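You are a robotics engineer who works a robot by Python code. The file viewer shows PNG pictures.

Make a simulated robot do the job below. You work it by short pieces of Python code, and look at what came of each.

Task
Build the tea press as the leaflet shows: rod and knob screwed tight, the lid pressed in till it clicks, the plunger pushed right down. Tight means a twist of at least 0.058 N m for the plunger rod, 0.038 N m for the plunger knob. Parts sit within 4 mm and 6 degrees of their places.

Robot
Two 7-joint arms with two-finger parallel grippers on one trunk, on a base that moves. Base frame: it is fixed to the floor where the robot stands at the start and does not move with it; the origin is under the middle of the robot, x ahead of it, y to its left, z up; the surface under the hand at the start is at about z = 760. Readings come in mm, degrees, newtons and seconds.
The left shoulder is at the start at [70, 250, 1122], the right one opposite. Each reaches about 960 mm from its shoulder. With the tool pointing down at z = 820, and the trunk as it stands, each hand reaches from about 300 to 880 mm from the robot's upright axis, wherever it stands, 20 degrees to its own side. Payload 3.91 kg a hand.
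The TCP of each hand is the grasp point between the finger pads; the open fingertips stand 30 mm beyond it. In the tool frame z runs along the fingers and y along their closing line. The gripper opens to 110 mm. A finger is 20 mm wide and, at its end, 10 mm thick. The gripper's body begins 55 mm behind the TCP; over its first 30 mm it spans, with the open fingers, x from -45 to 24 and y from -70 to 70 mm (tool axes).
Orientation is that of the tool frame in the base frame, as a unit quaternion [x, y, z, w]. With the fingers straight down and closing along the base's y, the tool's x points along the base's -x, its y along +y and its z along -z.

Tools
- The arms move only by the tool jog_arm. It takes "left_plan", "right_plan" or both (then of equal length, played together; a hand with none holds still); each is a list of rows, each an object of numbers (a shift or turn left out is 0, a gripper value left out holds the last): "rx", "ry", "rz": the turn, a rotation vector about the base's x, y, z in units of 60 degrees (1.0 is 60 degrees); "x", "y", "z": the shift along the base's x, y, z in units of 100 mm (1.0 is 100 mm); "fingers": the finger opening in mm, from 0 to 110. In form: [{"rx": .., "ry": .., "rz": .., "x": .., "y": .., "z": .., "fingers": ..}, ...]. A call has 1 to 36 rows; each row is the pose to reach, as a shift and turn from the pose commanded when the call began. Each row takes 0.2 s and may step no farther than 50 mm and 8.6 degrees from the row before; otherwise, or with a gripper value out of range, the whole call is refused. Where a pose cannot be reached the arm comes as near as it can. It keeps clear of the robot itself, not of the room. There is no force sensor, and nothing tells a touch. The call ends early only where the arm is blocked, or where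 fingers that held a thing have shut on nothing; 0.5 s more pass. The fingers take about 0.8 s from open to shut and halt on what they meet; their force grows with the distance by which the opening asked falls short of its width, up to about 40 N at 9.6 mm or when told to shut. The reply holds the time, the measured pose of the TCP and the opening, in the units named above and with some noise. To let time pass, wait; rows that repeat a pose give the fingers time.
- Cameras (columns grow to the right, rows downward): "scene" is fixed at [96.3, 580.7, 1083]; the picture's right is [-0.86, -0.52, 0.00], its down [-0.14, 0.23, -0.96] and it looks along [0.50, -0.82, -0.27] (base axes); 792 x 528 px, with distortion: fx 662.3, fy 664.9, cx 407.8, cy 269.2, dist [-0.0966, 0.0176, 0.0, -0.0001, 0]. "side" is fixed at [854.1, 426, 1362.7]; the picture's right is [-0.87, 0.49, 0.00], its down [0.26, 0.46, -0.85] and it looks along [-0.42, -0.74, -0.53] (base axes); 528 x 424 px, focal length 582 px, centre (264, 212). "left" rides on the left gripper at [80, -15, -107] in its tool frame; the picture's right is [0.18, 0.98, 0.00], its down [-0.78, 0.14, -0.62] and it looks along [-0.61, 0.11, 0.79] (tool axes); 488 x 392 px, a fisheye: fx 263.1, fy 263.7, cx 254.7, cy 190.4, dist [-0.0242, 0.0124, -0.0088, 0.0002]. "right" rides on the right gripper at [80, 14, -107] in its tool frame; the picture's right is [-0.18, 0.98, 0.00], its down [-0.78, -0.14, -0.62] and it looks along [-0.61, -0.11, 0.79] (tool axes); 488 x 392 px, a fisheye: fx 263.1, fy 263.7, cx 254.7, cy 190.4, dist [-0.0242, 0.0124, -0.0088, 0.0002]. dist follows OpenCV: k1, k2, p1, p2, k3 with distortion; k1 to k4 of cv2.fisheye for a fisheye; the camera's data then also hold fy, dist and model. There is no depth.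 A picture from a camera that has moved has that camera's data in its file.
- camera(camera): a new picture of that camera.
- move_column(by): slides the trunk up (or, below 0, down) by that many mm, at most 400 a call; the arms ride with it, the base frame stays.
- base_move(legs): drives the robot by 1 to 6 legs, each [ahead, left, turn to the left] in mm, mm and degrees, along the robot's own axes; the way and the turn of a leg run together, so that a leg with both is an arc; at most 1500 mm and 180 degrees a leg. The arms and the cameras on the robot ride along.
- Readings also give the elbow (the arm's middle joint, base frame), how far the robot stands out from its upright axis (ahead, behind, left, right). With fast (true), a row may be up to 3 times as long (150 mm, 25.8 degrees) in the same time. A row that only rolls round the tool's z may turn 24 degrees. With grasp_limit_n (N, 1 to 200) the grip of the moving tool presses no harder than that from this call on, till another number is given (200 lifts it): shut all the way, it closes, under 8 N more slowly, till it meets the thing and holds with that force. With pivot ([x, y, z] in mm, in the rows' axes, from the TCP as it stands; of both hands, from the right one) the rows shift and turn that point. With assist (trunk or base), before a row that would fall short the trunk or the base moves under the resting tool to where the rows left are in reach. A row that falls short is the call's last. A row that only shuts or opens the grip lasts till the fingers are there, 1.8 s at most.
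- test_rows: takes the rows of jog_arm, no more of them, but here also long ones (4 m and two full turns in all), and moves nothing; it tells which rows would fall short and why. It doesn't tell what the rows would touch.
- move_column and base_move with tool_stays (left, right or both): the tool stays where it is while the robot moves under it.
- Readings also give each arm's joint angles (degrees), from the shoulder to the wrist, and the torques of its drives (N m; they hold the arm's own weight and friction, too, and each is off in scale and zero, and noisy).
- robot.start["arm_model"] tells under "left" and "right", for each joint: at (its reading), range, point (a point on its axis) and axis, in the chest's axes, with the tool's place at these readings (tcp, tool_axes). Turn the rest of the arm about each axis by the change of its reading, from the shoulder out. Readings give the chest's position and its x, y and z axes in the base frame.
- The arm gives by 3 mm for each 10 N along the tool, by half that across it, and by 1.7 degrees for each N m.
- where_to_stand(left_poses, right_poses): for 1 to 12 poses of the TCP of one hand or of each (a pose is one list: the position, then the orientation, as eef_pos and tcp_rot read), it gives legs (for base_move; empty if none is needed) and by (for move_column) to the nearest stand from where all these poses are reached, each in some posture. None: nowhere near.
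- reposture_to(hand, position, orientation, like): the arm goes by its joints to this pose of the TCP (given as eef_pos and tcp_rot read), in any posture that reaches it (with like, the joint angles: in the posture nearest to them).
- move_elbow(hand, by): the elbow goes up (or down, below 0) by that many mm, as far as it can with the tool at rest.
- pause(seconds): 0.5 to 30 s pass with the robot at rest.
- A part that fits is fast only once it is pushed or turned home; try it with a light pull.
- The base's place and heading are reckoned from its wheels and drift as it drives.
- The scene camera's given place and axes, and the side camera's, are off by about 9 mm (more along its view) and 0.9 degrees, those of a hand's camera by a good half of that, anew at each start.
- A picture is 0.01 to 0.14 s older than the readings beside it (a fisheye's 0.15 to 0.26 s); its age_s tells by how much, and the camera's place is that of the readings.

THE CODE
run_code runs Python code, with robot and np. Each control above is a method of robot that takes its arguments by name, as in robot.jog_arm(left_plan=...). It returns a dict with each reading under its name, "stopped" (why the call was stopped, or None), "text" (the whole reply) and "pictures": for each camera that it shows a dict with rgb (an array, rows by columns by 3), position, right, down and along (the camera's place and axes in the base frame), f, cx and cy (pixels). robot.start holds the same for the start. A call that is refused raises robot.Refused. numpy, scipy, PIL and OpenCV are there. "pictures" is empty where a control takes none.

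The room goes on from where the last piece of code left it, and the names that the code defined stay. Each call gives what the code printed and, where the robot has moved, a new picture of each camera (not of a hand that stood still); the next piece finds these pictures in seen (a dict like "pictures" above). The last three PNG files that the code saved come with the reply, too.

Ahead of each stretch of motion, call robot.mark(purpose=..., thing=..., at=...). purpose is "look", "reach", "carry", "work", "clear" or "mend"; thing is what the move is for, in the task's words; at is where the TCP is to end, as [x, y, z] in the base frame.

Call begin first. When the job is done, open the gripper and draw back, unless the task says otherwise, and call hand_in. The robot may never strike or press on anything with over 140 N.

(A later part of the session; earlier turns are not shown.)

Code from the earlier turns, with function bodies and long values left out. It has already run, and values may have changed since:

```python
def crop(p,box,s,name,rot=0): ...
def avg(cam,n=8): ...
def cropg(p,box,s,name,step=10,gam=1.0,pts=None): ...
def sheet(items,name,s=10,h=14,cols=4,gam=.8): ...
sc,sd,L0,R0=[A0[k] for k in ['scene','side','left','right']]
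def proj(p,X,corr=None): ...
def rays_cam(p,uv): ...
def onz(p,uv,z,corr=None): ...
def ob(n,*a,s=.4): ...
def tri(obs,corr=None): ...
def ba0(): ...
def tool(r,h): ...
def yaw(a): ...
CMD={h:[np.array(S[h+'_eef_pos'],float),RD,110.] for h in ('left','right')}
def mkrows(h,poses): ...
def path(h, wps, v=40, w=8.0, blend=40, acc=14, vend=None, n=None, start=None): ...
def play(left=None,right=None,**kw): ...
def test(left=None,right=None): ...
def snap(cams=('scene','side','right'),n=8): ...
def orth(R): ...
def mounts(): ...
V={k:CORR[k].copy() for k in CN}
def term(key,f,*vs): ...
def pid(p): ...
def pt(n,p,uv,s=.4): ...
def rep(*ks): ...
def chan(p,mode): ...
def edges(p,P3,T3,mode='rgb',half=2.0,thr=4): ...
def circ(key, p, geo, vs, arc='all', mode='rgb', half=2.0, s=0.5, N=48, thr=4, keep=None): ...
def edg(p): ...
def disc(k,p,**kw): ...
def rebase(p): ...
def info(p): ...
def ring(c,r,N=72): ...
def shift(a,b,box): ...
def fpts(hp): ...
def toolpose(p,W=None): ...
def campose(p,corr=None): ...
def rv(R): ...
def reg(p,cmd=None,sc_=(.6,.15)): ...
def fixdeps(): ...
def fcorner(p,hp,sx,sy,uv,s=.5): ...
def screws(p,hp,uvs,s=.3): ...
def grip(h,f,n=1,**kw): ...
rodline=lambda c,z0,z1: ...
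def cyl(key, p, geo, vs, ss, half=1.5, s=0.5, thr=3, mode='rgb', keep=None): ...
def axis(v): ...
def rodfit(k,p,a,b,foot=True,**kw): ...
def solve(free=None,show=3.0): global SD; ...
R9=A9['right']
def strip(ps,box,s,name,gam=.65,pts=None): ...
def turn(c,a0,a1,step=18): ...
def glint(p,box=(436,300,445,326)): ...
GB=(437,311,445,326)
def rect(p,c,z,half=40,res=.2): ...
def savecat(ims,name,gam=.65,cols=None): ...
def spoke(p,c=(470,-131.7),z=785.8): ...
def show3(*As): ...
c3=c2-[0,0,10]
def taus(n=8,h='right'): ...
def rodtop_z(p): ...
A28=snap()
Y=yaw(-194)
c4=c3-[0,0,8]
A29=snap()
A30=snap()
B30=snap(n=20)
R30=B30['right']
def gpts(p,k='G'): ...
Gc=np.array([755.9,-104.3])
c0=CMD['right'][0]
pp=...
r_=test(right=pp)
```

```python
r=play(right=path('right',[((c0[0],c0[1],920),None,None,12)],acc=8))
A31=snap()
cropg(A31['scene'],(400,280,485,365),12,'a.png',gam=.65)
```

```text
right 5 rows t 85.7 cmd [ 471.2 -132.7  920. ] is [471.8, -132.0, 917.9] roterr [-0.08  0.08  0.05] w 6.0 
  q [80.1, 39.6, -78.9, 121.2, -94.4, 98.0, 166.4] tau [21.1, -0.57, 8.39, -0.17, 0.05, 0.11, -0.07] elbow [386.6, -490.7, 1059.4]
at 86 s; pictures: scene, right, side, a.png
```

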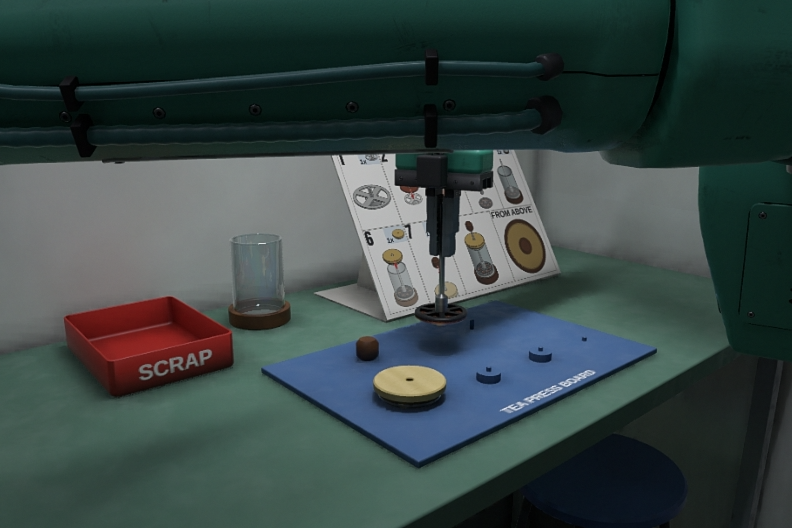

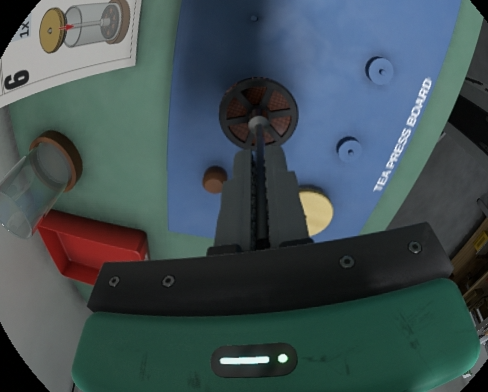

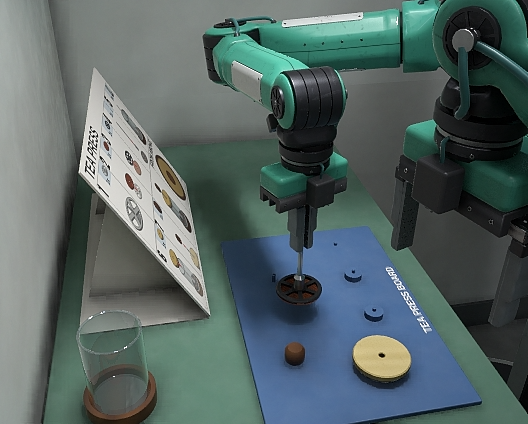

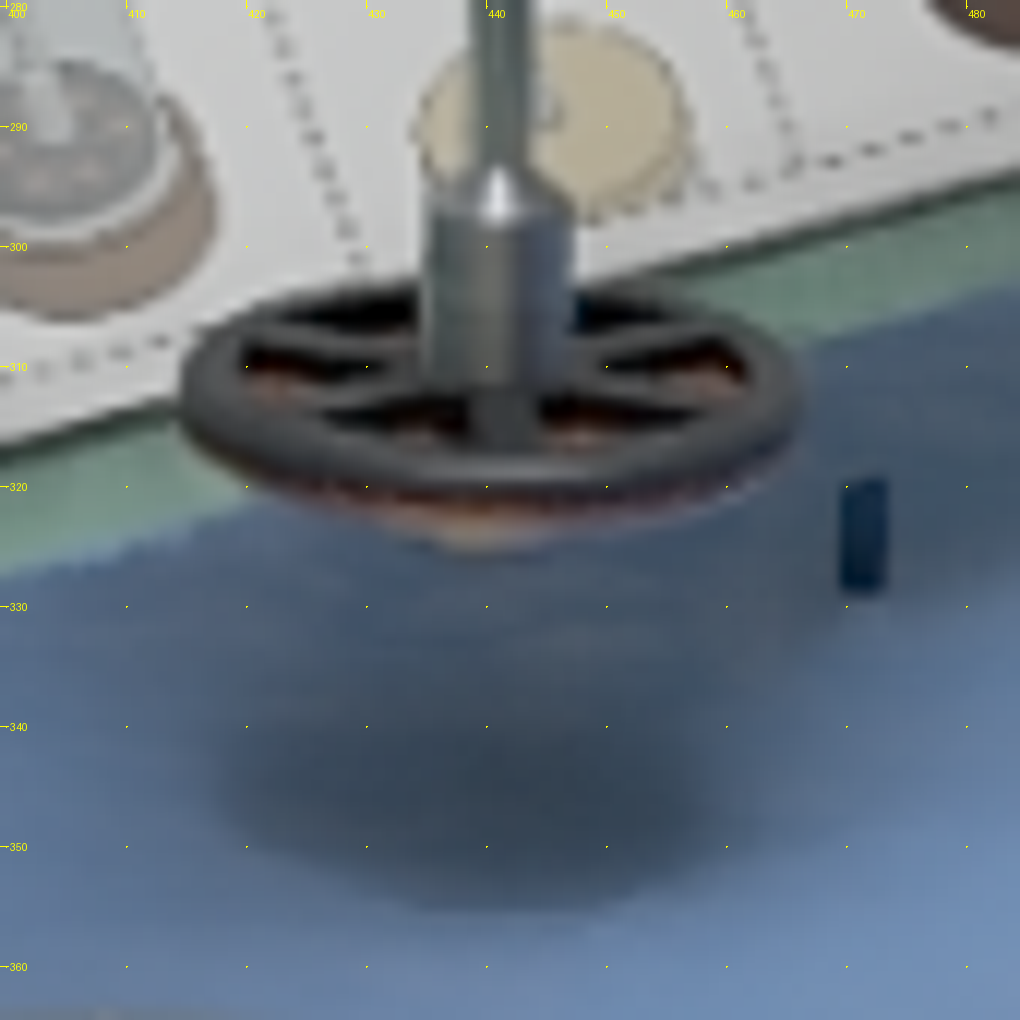

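```python
c0=CMD['right'][0]
pp=path('right',[((c0[0]+50,c0[1]+12,1000),yaw(-212),None,30),((640,-108,1038),yaw(-148),None,35),((*Gc,1038),yaw(-97),None,30),((*Gc,1010),yaw(-95),None,12)],blend=45,w=8.4,acc=10)
r=play(right=pp)
```

```text
right 24 rows t 91.4 cmd [ 755.9 -104.3 1010. ] is [754.2, -103.5, 1008.9] roterr [0.   0.   0.06] w 6.0 
  q [94.3, 14.5, -83.2, 55.7, -91.1, 98.6, -43.7] tau [31.72, -0.56, 7.87, -1.1, 0.28, 0.06, -0.08] elbow [463.7, -331.6, 1145.5]
at 91 s; pictures: scene, right, side
```

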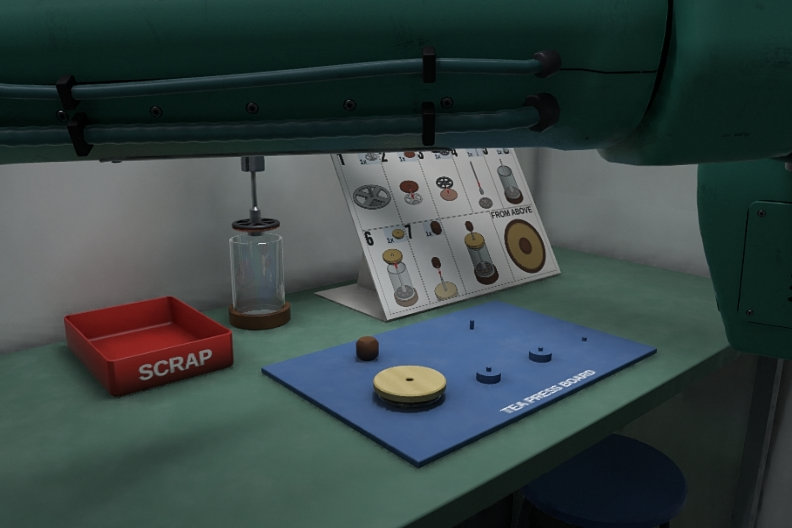

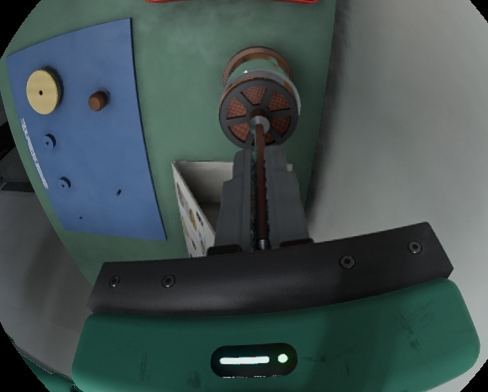

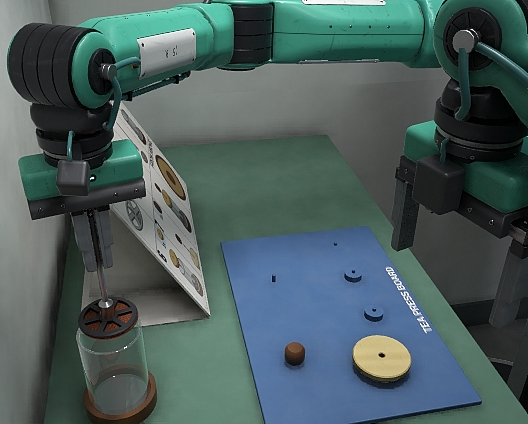

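```python
A32=snap(n=14);R32=A32['right'];reg(R32,sc_=(1.5,.2))
t,R=toolpose(R32);V['P32']=np.r_[t+R[:,2]*103.3,33.3,4.5]
cropg(R32,(170,30,350,190),7,'a.png',gam=.7,pts=gpts(R32)+[proj(R32,ring(V['P32'][:3],33.3))])
cropg(A32['side'],(55,260,165,380),10,'b.png',gam=.8,pts=gpts(sd)+[proj(sd,ring(V['P32'][:3],33.3))])
cropg(A32['scene'],(210,180,300,260),13,'c.png',gam=.8,pts=gpts(sc)+[proj(sc,ring(V['P32'][:3],33.3))])
```

```text
at 91 s; pictures: a.png, b.png, c.png
```

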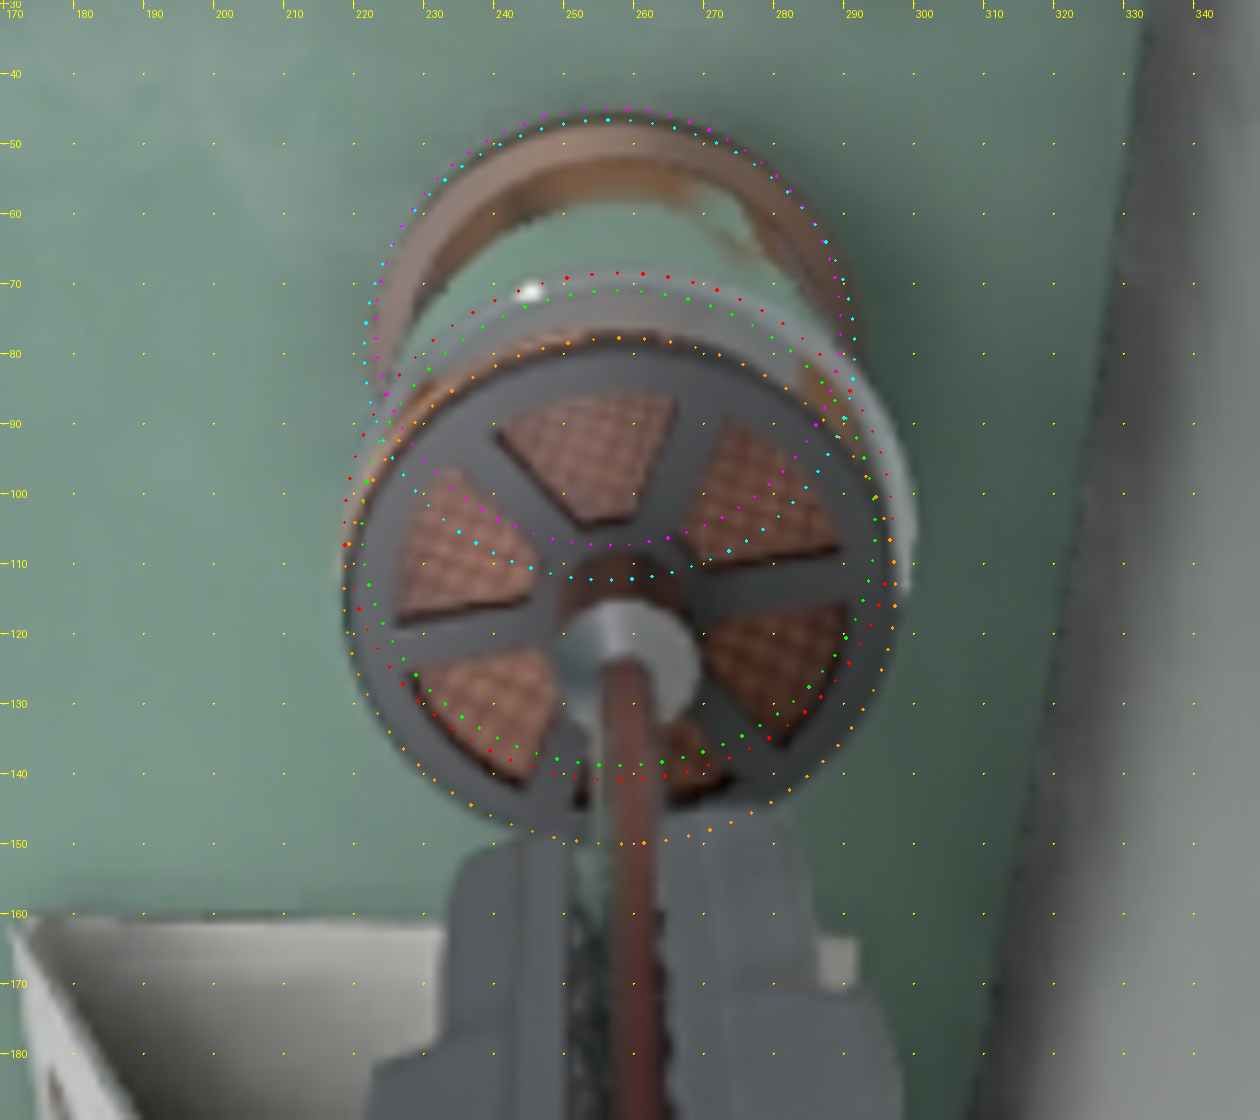

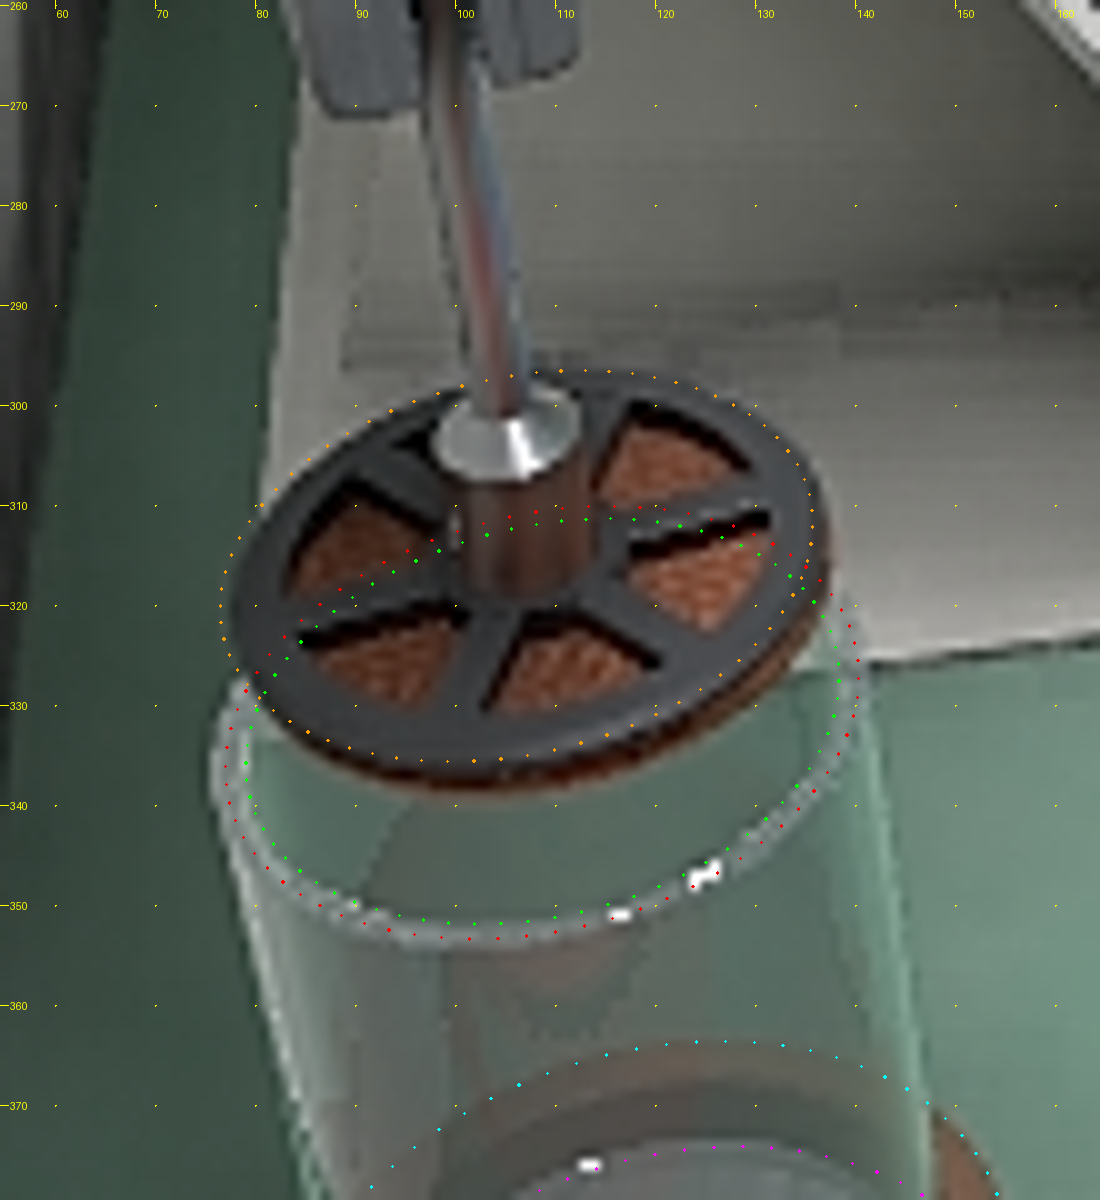

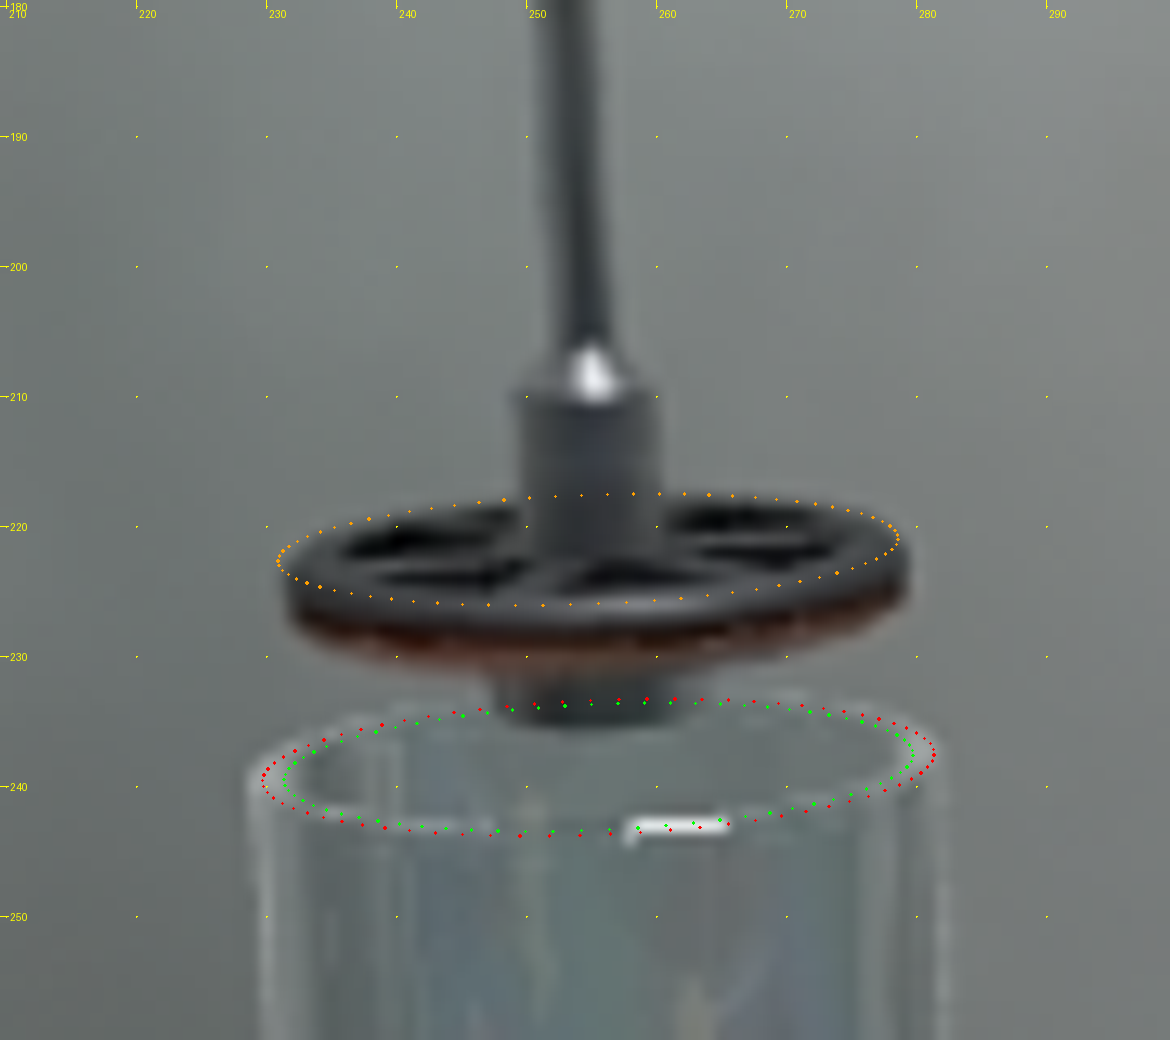

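```python
V['Rim']=np.array([755.2,-103.5,882.3,37.8,34.2]); term('Gpri',lambda V:(V['G'][2:]-[882.3,37.8,34.2])/.1,'G')
sheet([(R32,proj(R32,V[n])[0],[proj(R32,V[n])]) for n in ('A','D','lfL','lid')],'c.png',gam=.7)
term('P32r',lambda V:(V['P32'][3:]-[33.25,4.8])/[.1,.3],'P32')
for hf in (1.3,.9):
    circ('Rimo',B30['side'],lambda V:(V['Rim'][:3],V['Rim'][3]),['Rim'],half=hf,thr=2.5)
    circ('Rimi',B30['side'],lambda V:(V['Rim'][:3],V['Rim'][4]),['Rim'],half=hf,thr=2.5)
    circ('Rimo',A32['scene'],lambda V:(V['Rim'][:3],V['Rim'][3]),['Rim'],'far',half=hf,thr=1.5,keep=lambda uv:np.abs(uv[:,0]-255)>10)
    cyl('Rimw',A32['scene'],lambda V:(V['Rim'][:3],np.array([0,0,-1.]),V['Rim'][3]),['Rim'],np.linspace(3,40,8),half=hf,thr=1.2)
    solve(['Rim'])
for hf in (2.5,1.2):
    circ('Rimo',R32,lambda V:(V['Rim'][:3],V['Rim'][3]),['Rim'],half=hf,thr=2,keep=lambda uv:uv[:,1]<np.where(uv[:,0]>260,108,90),N=72)
    circ('GBt',R32,lambda V:(np.r_[V['G'][:2],V['GB'][2]],V['GB'][1]),['G','GB'],half=hf,keep=lambda uv:uv[:,1]<58,N=72)
    disc('P32',R32,half=hf,keep=lambda uv:(uv[:,1]<142)&((uv[:,1]>112)|(uv[:,0]>262)))
    disc('P32',A32['side'],half=hf);disc('P32',A32['scene'],half=hf,keep=lambda uv:(np.abs(uv[:,0]-255)>7)&(uv[:,1]<227))
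    solve(['P32',R32['key'],'Rim'])
rep('Rim','P32','G',R32['key']);print(V['P32'][:3]-V['Rim'][:3]);t,R=toolpose(R32);print('in tool',(V['P32'][:3]-t)@R)
cropg(R32,(200,30,320,160),8,'a.png',gam=.7,pts=edg(R32));cropg(B30['side'],(65,300,165,365),12,'b.png',gam=.9,pts=edg(B30['side']))
```

```text
cost 26.3 n 102 its 2
cost 20.5 n 110 its 1
cost 104.8 n 242 its 4
  big c Rimo all right33 2.881261249097067
  big c P32 near side35 2.255415037391622
  big c P32 near scene34 [-0.44 -4.32  1.1   0.74  0.02]
cost 50.4 n 253 its 2
Rim [ 755.16 -103.59  882.26   37.63   34.54] +- [0.09 0.18 0.18 0.1  0.11]
P32 [ 753.47 -103.1   905.72   33.41    4.8 ] +- [0.11 0.19 0.17 0.07 0.21]
G [ 755.05 -103.52  882.     36.3    34.  ] +- None
Tright33 [-2.25  1.47 -1.6   0.09  0.   -0.01] +- [0.22 0.26 0.4  0.08 0.09 0.12]
[-1.69  0.49 23.46]
in tool [ -0.43  -0.14 102.68]
at 91 s; pictures: c.png, a.png, b.png
```

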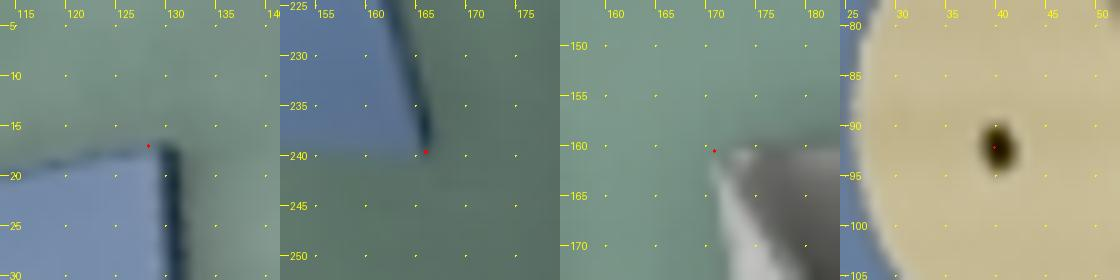

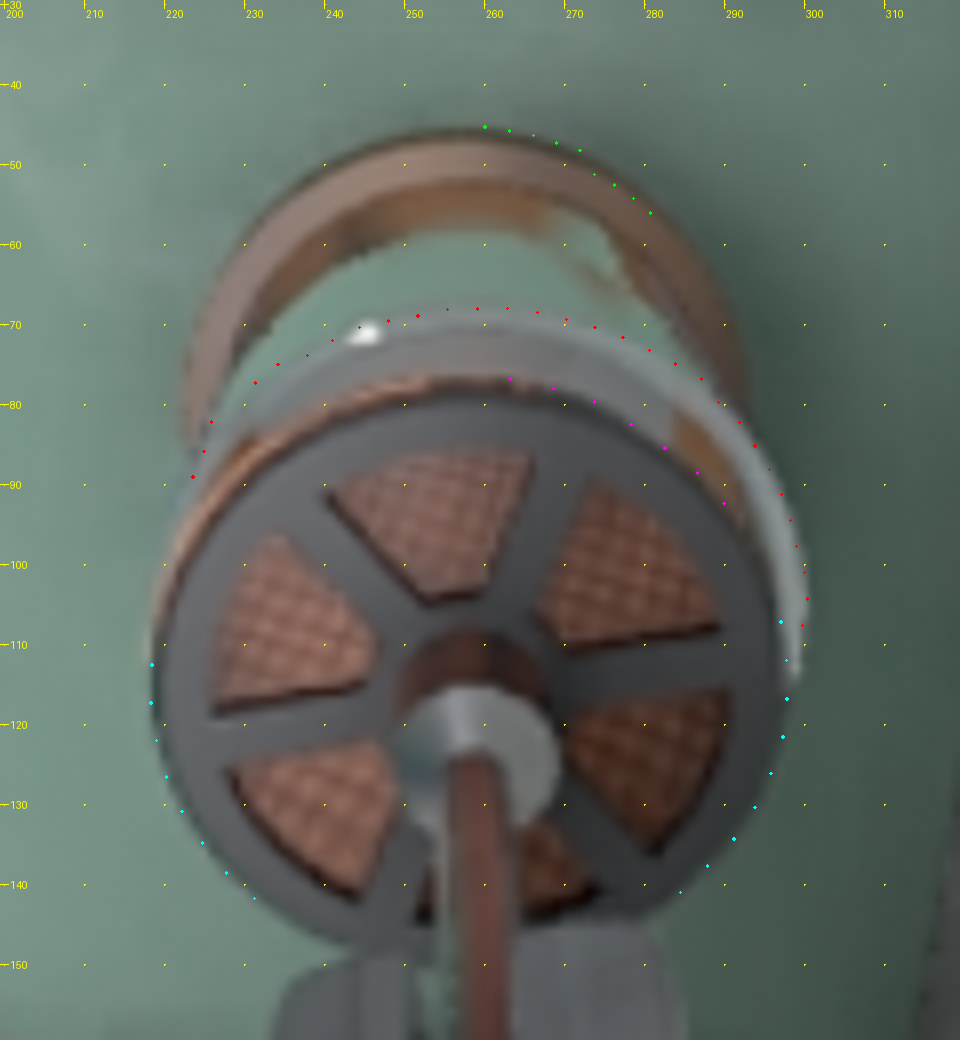

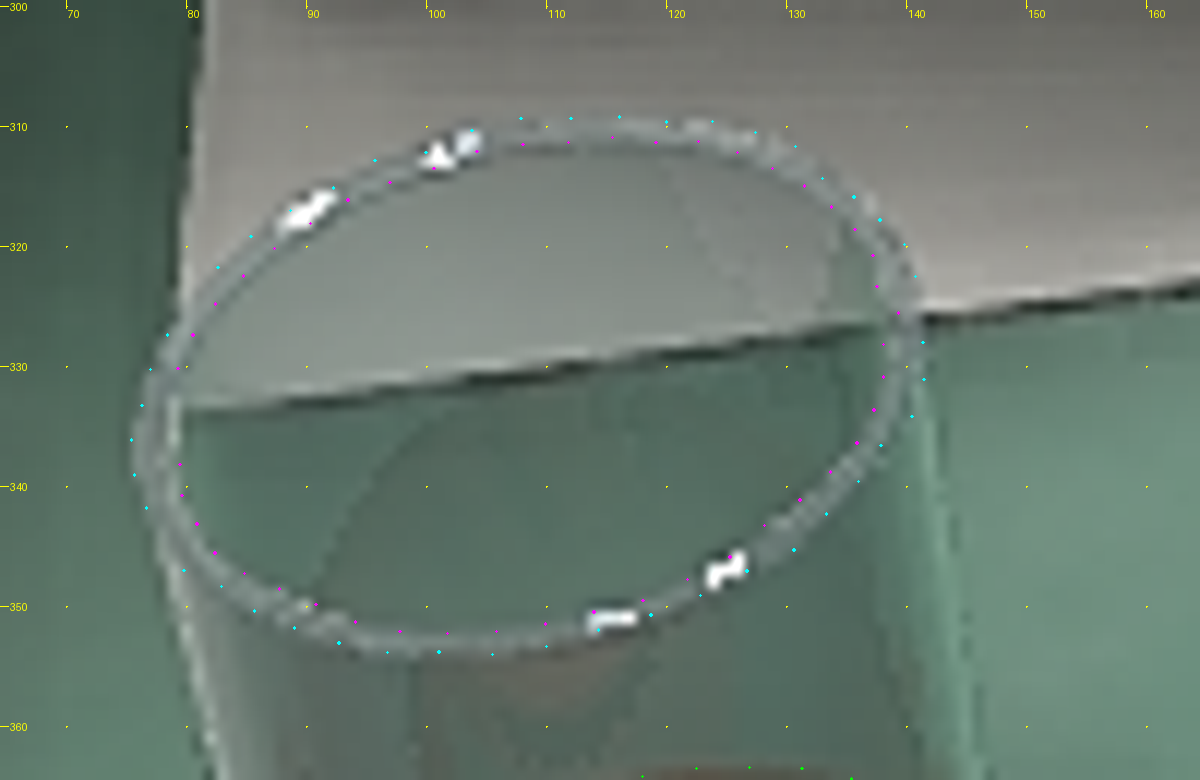

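```python
Gc=np.array([757.8,-105.0])
r=play(right=path('right',[((*Gc,1004),None,None,5),((*Gc,972),None,None,7)],blend=2,acc=5))
A33=snap();R33=A33['right'];reg(R33,sc_=(1.5,.2))
def gpts(p,k='Rim'): return [proj(p,ring(V[k][:3],V['Rim'][3],36)),proj(p,ring([*V['G'][:2],V['GB'][0]],V['GB'][1],36))]
def showg(A):
    cropg(A['right'],(170,30,350,250),5,'a.png',gam=.7)
    cropg(A['side'],(55,240,175,424),6.5,'b.png',gam=.8,pts=gpts(sd))
    cropg(A['scene'],(205,160,310,335),7,'c.png',gam=.8,pts=gpts(sc))
showg(A33)
```

```text
right 8 rows t 93.4 cmd [ 757.8 -105.   972. ] is [756.8, -104.5, 971.5] roterr [0.01 0.16 0.06] w 6.0 
  q [91.6, 14.6, -84.2, 55.8, -92.3, 95.9, -43.9] tau [31.03, -1.95, 7.93, -0.3, 0.12, -0.1, -0.1] elbow [462.1, -332.0, 1128.1]
at 93 s; pictures: scene, right, side, a.png, b.png, c.png
```

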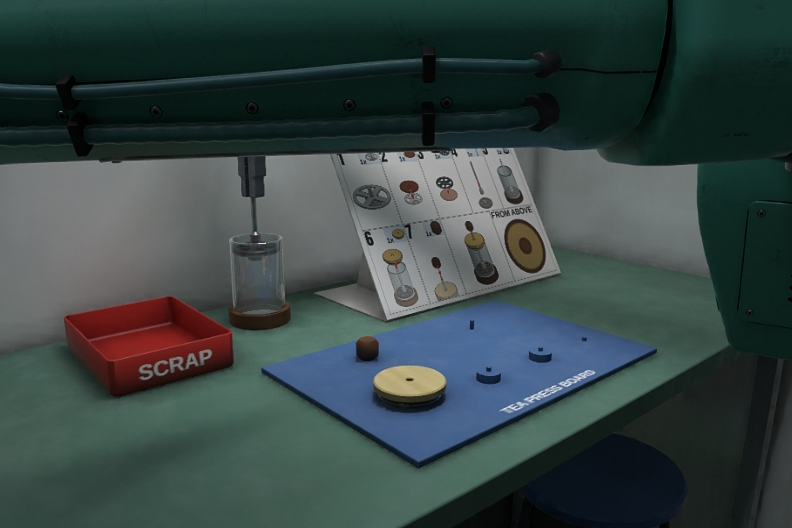

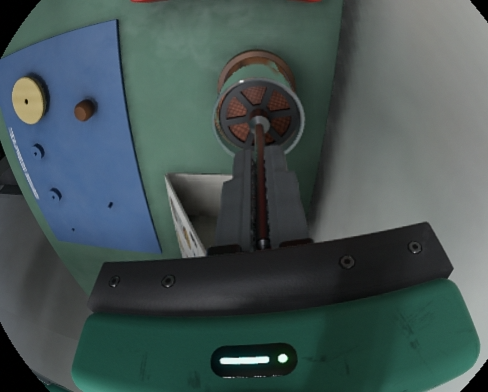

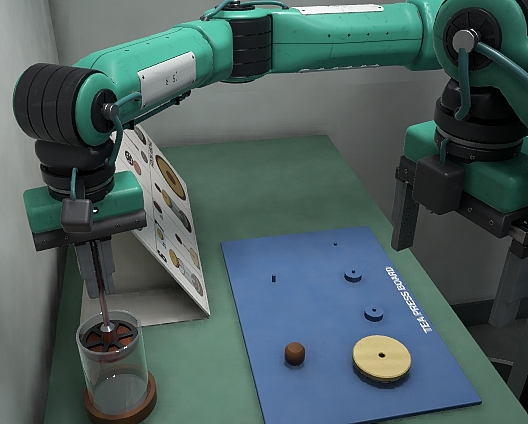

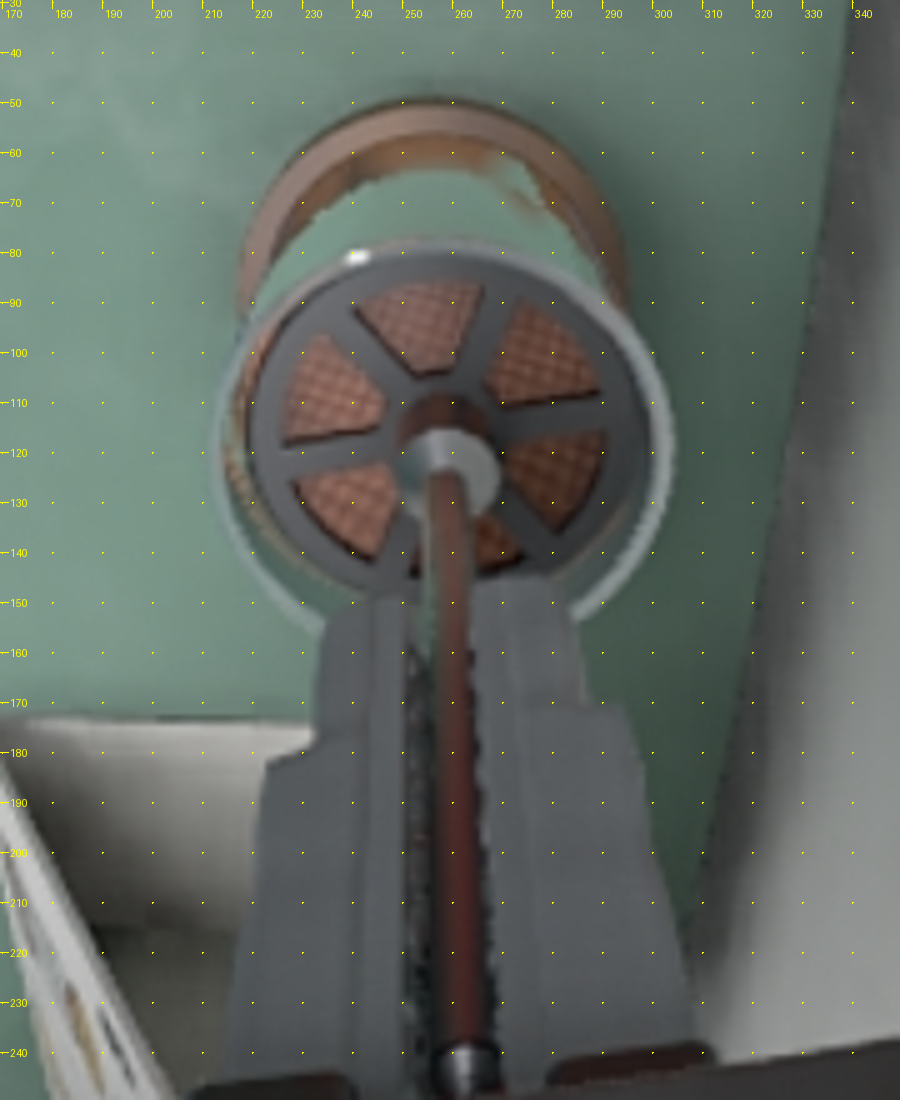

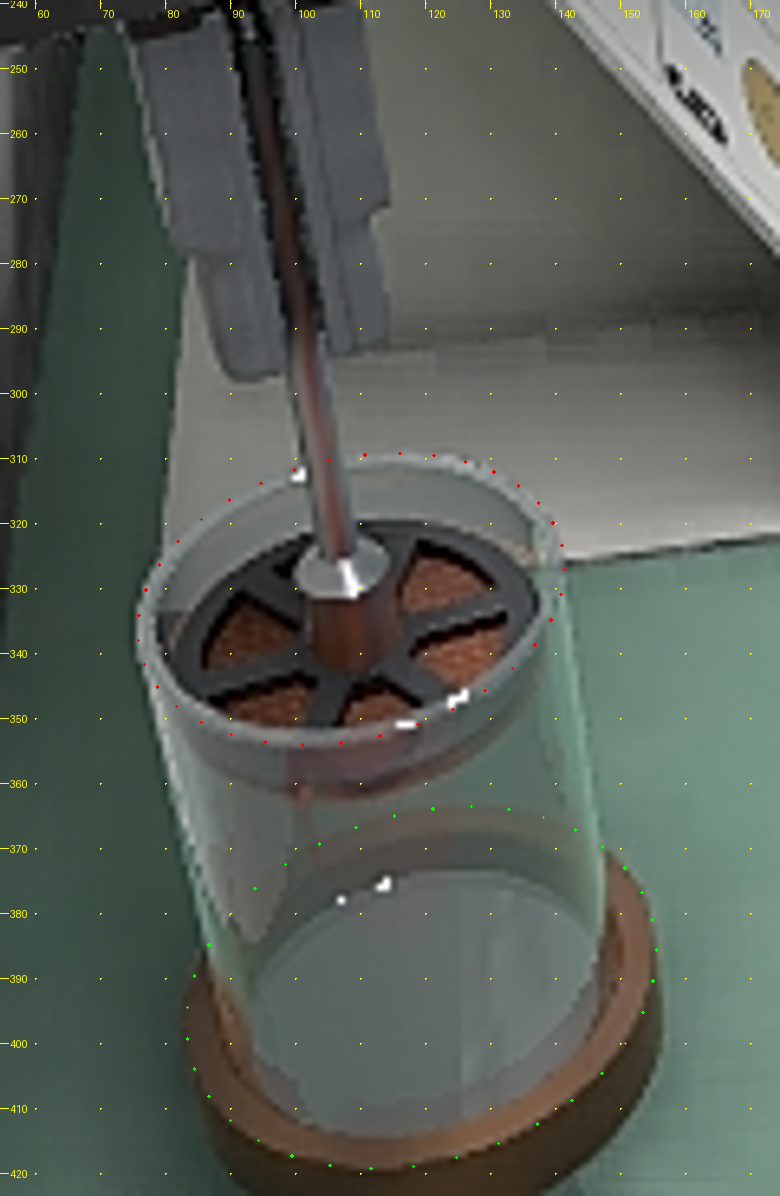

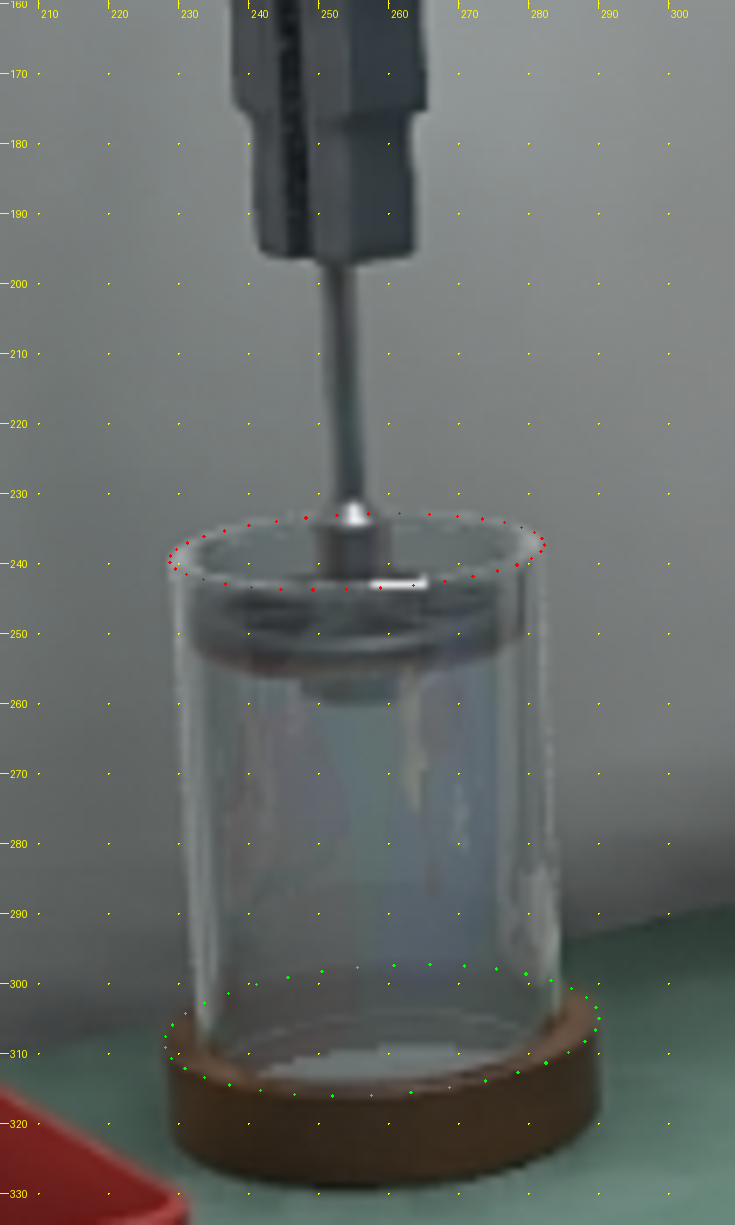

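```python
Gc=np.array([757.2,-105.1])
robot.mark(purpose='work',thing='plunger',at=[*Gc,890])
r=play(right=path('right',[((*Gc,910),None,None,16),((*Gc,893),None,None,6)],blend=8,acc=6))
A34=snap();R34=A34['right'];reg(R34,sc_=(1.5,.2))
showg(A34)
```

```text
right 9 rows t 95.4 cmd [ 757.2 -105.1  893. ] is [756.7, -104.3, 894.8] roterr [0.01 0.16 0.06] w 6.0 
  q [85.9, 14.9, -86.2, 56.4, -94.9, 89.9, -43.7] tau [30.41, -2.5, 7.28, -0.61, 0.15, -0.07, -0.11] elbow [461.4, -336.3, 1089.2]
at 95 s; pictures: scene, right, side, a.png, b.png, c.png
```

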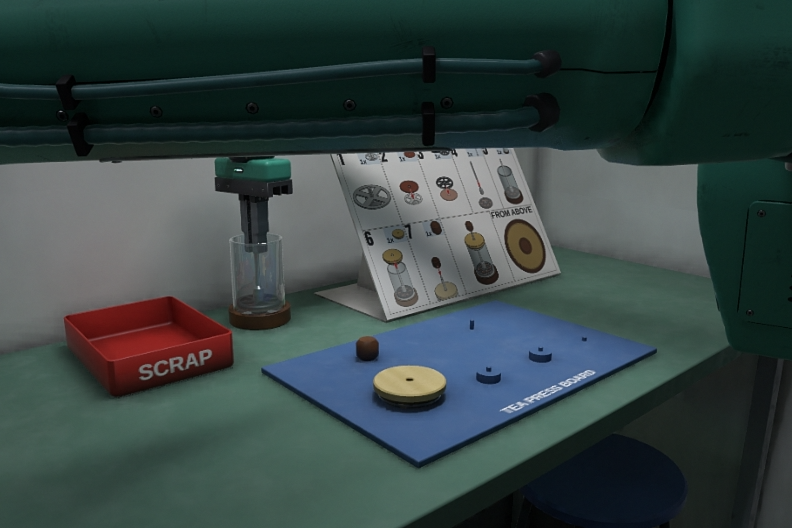

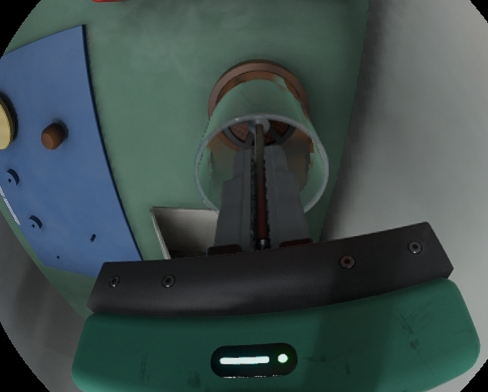

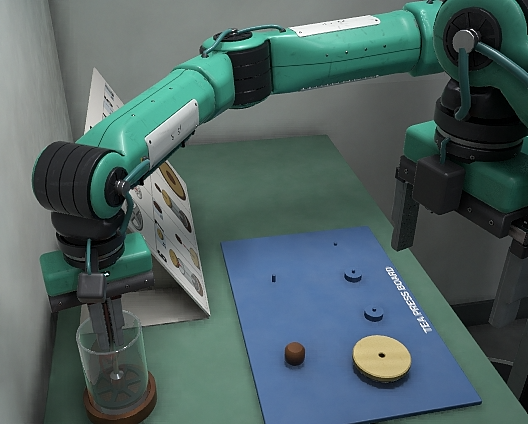

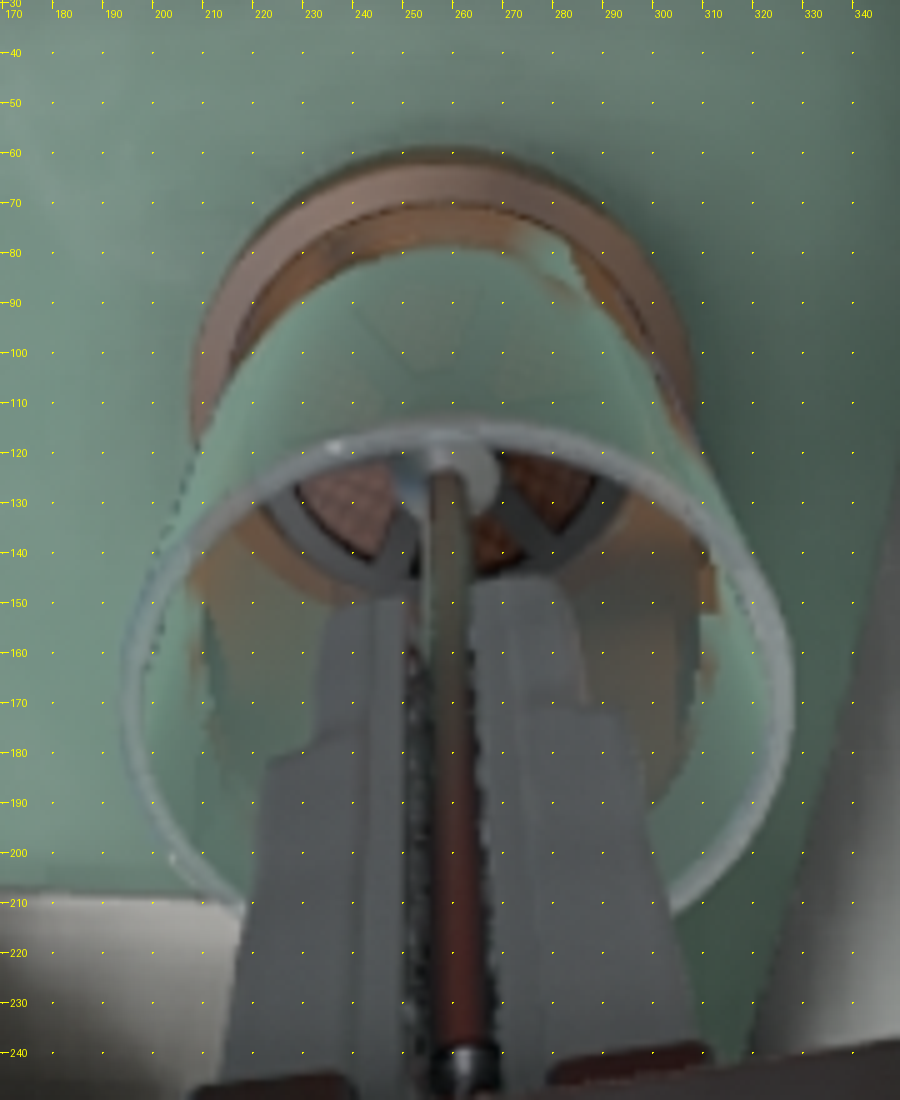

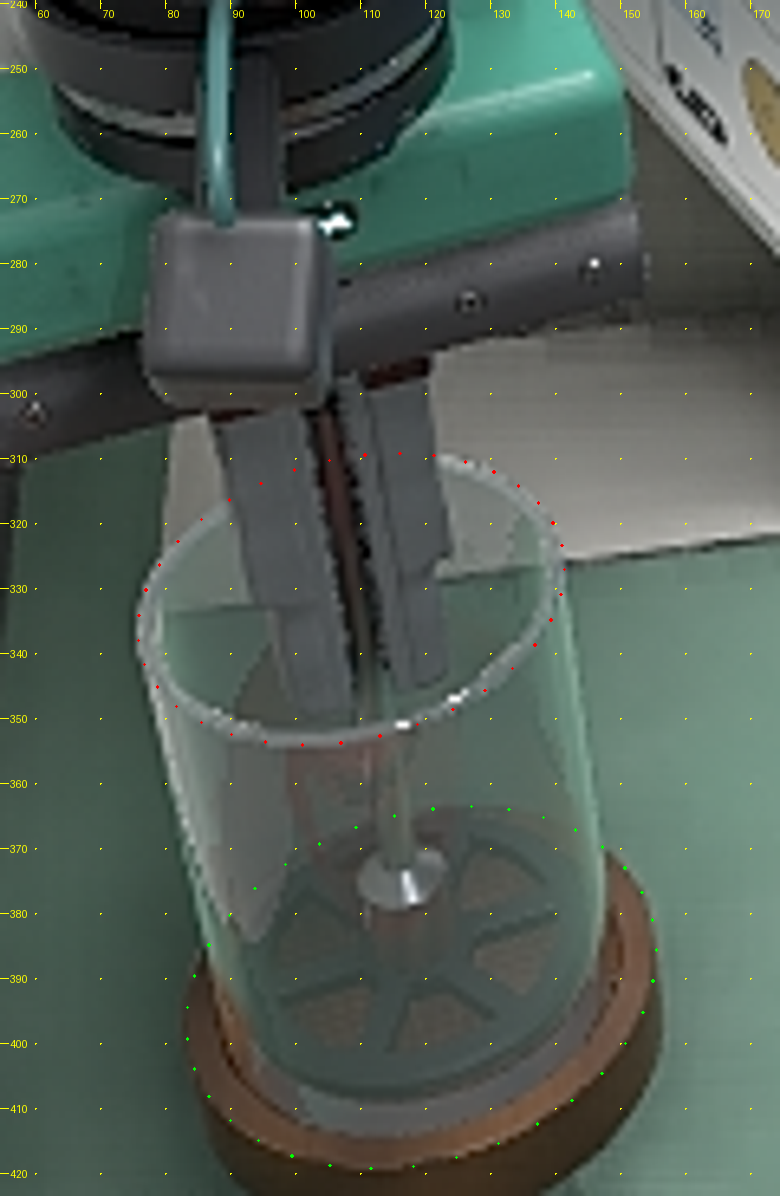

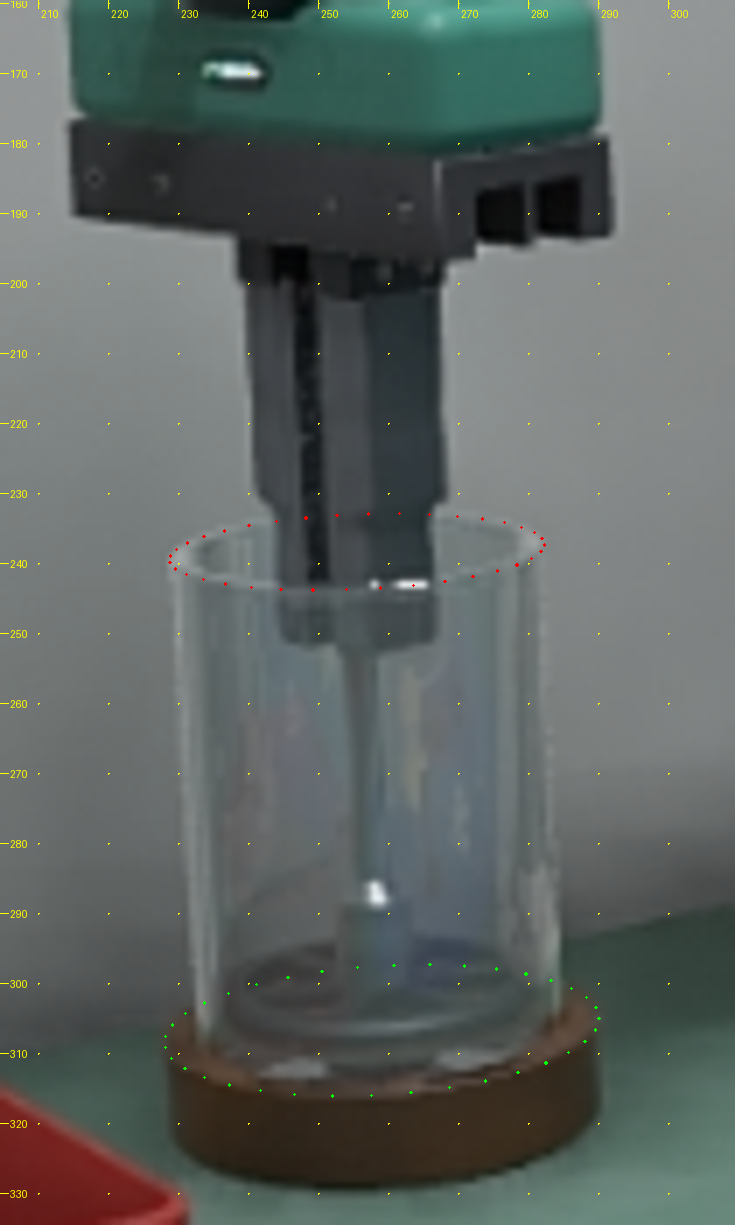

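```python
B34=snap(n=6)
r=play(right=path('right',[((*Gc,886),None,None,4)],acc=5))
A35=snap();R35=A35['right'];reg(R35,(CMD['right'][0]+[0,0,4],CMD['right'][1]),sc_=(3,.2))
GG=(253,282,264,298)
print([glint(a['scene'],GG) for a in (A34,B34,A35)],shift(A34['scene'],A35['scene'],(216,165,290,225)),shift(A34['scene'],B34['scene'],(216,165,290,225)))
for p in (R33,R34,R35):
    solve([p['key']])
    for hf in (2,1.2):
        circ('Rimo',p,lambda V:(V['Rim'][:3],V['Rim'][3]),['Rim'],half=hf,thr=2,keep=lambda uv:(uv[:,1]<140)|(np.abs(uv[:,0]-260)>(32 if p is R33 else 48)),N=72); solve([p['key']])
    print(toolpose(p)[0],V[p['key']])
```

```text
right 3 rows t 96.2 cmd [ 757.2 -105.1  886. ] is [755.9, -104.0, 893.4] roterr [ 0.07 -0.25  0.06] w 6.2 
  q [85.8, 15.0, -86.2, 56.5, -95.1, 89.6, -43.8] tau [20.1, -2.13, 3.04, -0.95, 0.34, -0.02, -0.13] elbow [461.9, -334.1, 1086.4]
[array([258.34, 287.25]), array([258.34, 287.25]), array([258.2 , 287.48])] [0.34 0.53] [-0.  0.]
cost 1.0 n 12 its 2
cost 16.6 n 49 its 5
cost 17.4 n 64 its 3
[ 756.07 -102.97  973.33] [-1.73  2.03  1.33  0.05  0.17 -0.03]
cost 1.3 n 12 its 3
cost 17.4 n 46 its 4
cost 14.1 n 52 its 3
[ 755.51 -103.55  894.43] [-1.69  1.55  1.43 -0.03  0.06 -0.04]
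cost 2.5 n 12 its 3
cost 24.1 n 55 its 5
cost 18.3 n 56 its 3
[ 755.3  -102.94  892.66] [-1.9   2.16  2.66  0.07 -0.19 -0.  ]
at 96 s; pictures: scene, side
```

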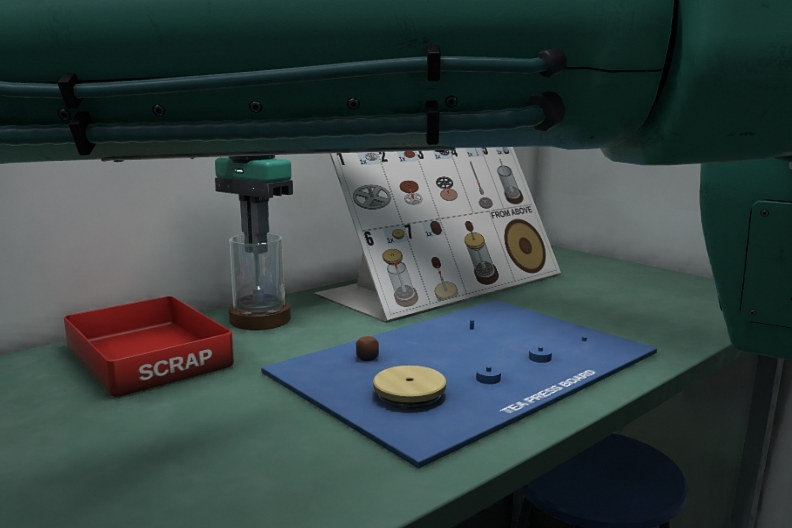

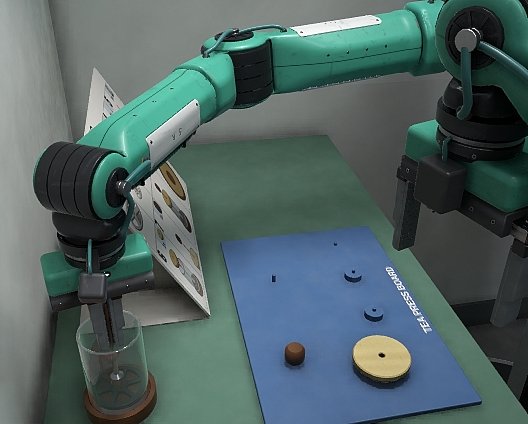

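```python
Y=yaw(-95)
robot.mark(purpose='clear',thing='plunger',at=[*Gc,985])
r=play(right=[((*Gc,890),Y,None),((*Gc,893),Y,None),((*Gc,893),Y,20)])
rep('Lid','lid')
g=np.r_[V['Lid'][:2]+[1.0,-1.0],806]
robot.mark(purpose='reach',thing='lid',at=g.tolist())
pp=path('right',[((*Gc,1008),None,None,30),((660,-95,1000),yaw(-75),40,42),((g[0]+15,g[1]-25,880),yaw(-45),92,42),((g[0],g[1],850),None,None,25),(g,None,None,16)],blend=32,acc=11)
print([q[0].round().tolist() for q in pp])
r=play(right=pp)
```

```text
right 3 rows t 97.1 cmd [ 757.2 -105.1  893. ] is [755.8, -104.6, 892.4] roterr [ 0.15 -0.17  0.06] w 19.9 
  q [85.8, 15.2, -86.3, 57.0, -95.0, 89.7, -43.5] tau [30.17, -1.29, 7.9, -0.14, 0.22, 0.12, 0.0] elbow [459.0, -337.9, 1087.0]
Lid [430.    14.58 786.13  38.84   7.  ] +- None
lid [430.    14.57 786.6 ] +- None
[[757.0, -105.0, 898.0], [757.0, -105.0, 913.0], [757.0, -105.0, 939.0], [757.0, -105.0, 967.0], [752.0, -105.0, 997.0], [718.0, -101.0, 1005.0], [680.0, -97.0, 1001.0], [643.0, -88.0, 990.0], [609.0, -75.0, 971.0], [576.0, -62.0, 953.0], [542.0, -49.0, 934.0], [509.0, -36.0, 915.0], [476.0, -23.0, 897.0], [448.0, -9.0, 878.0], [436.0, 5.0, 860.0], [432.0, 12.0, 841.0], [431.0, 14.0, 825.0], [431.0, 14.0, 811.0], [431.0, 14.0, 806.0]]
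right 19 rows t 101.3 cmd [431.    13.58 806.  ] is [429.4, 14.6, 806.2] roterr [-0.04 -0.11  0.23] w 91.8 
  q [76.2, 18.1, -94.3, 113.2, -105.8, 87.4, -39.2] tau [22.09, -1.37, 8.52, 1.24, 0.31, -0.02, -0.16] elbow [446.6, -354.8, 1018.8]
at 101 s; pictures: scene, right, side
```

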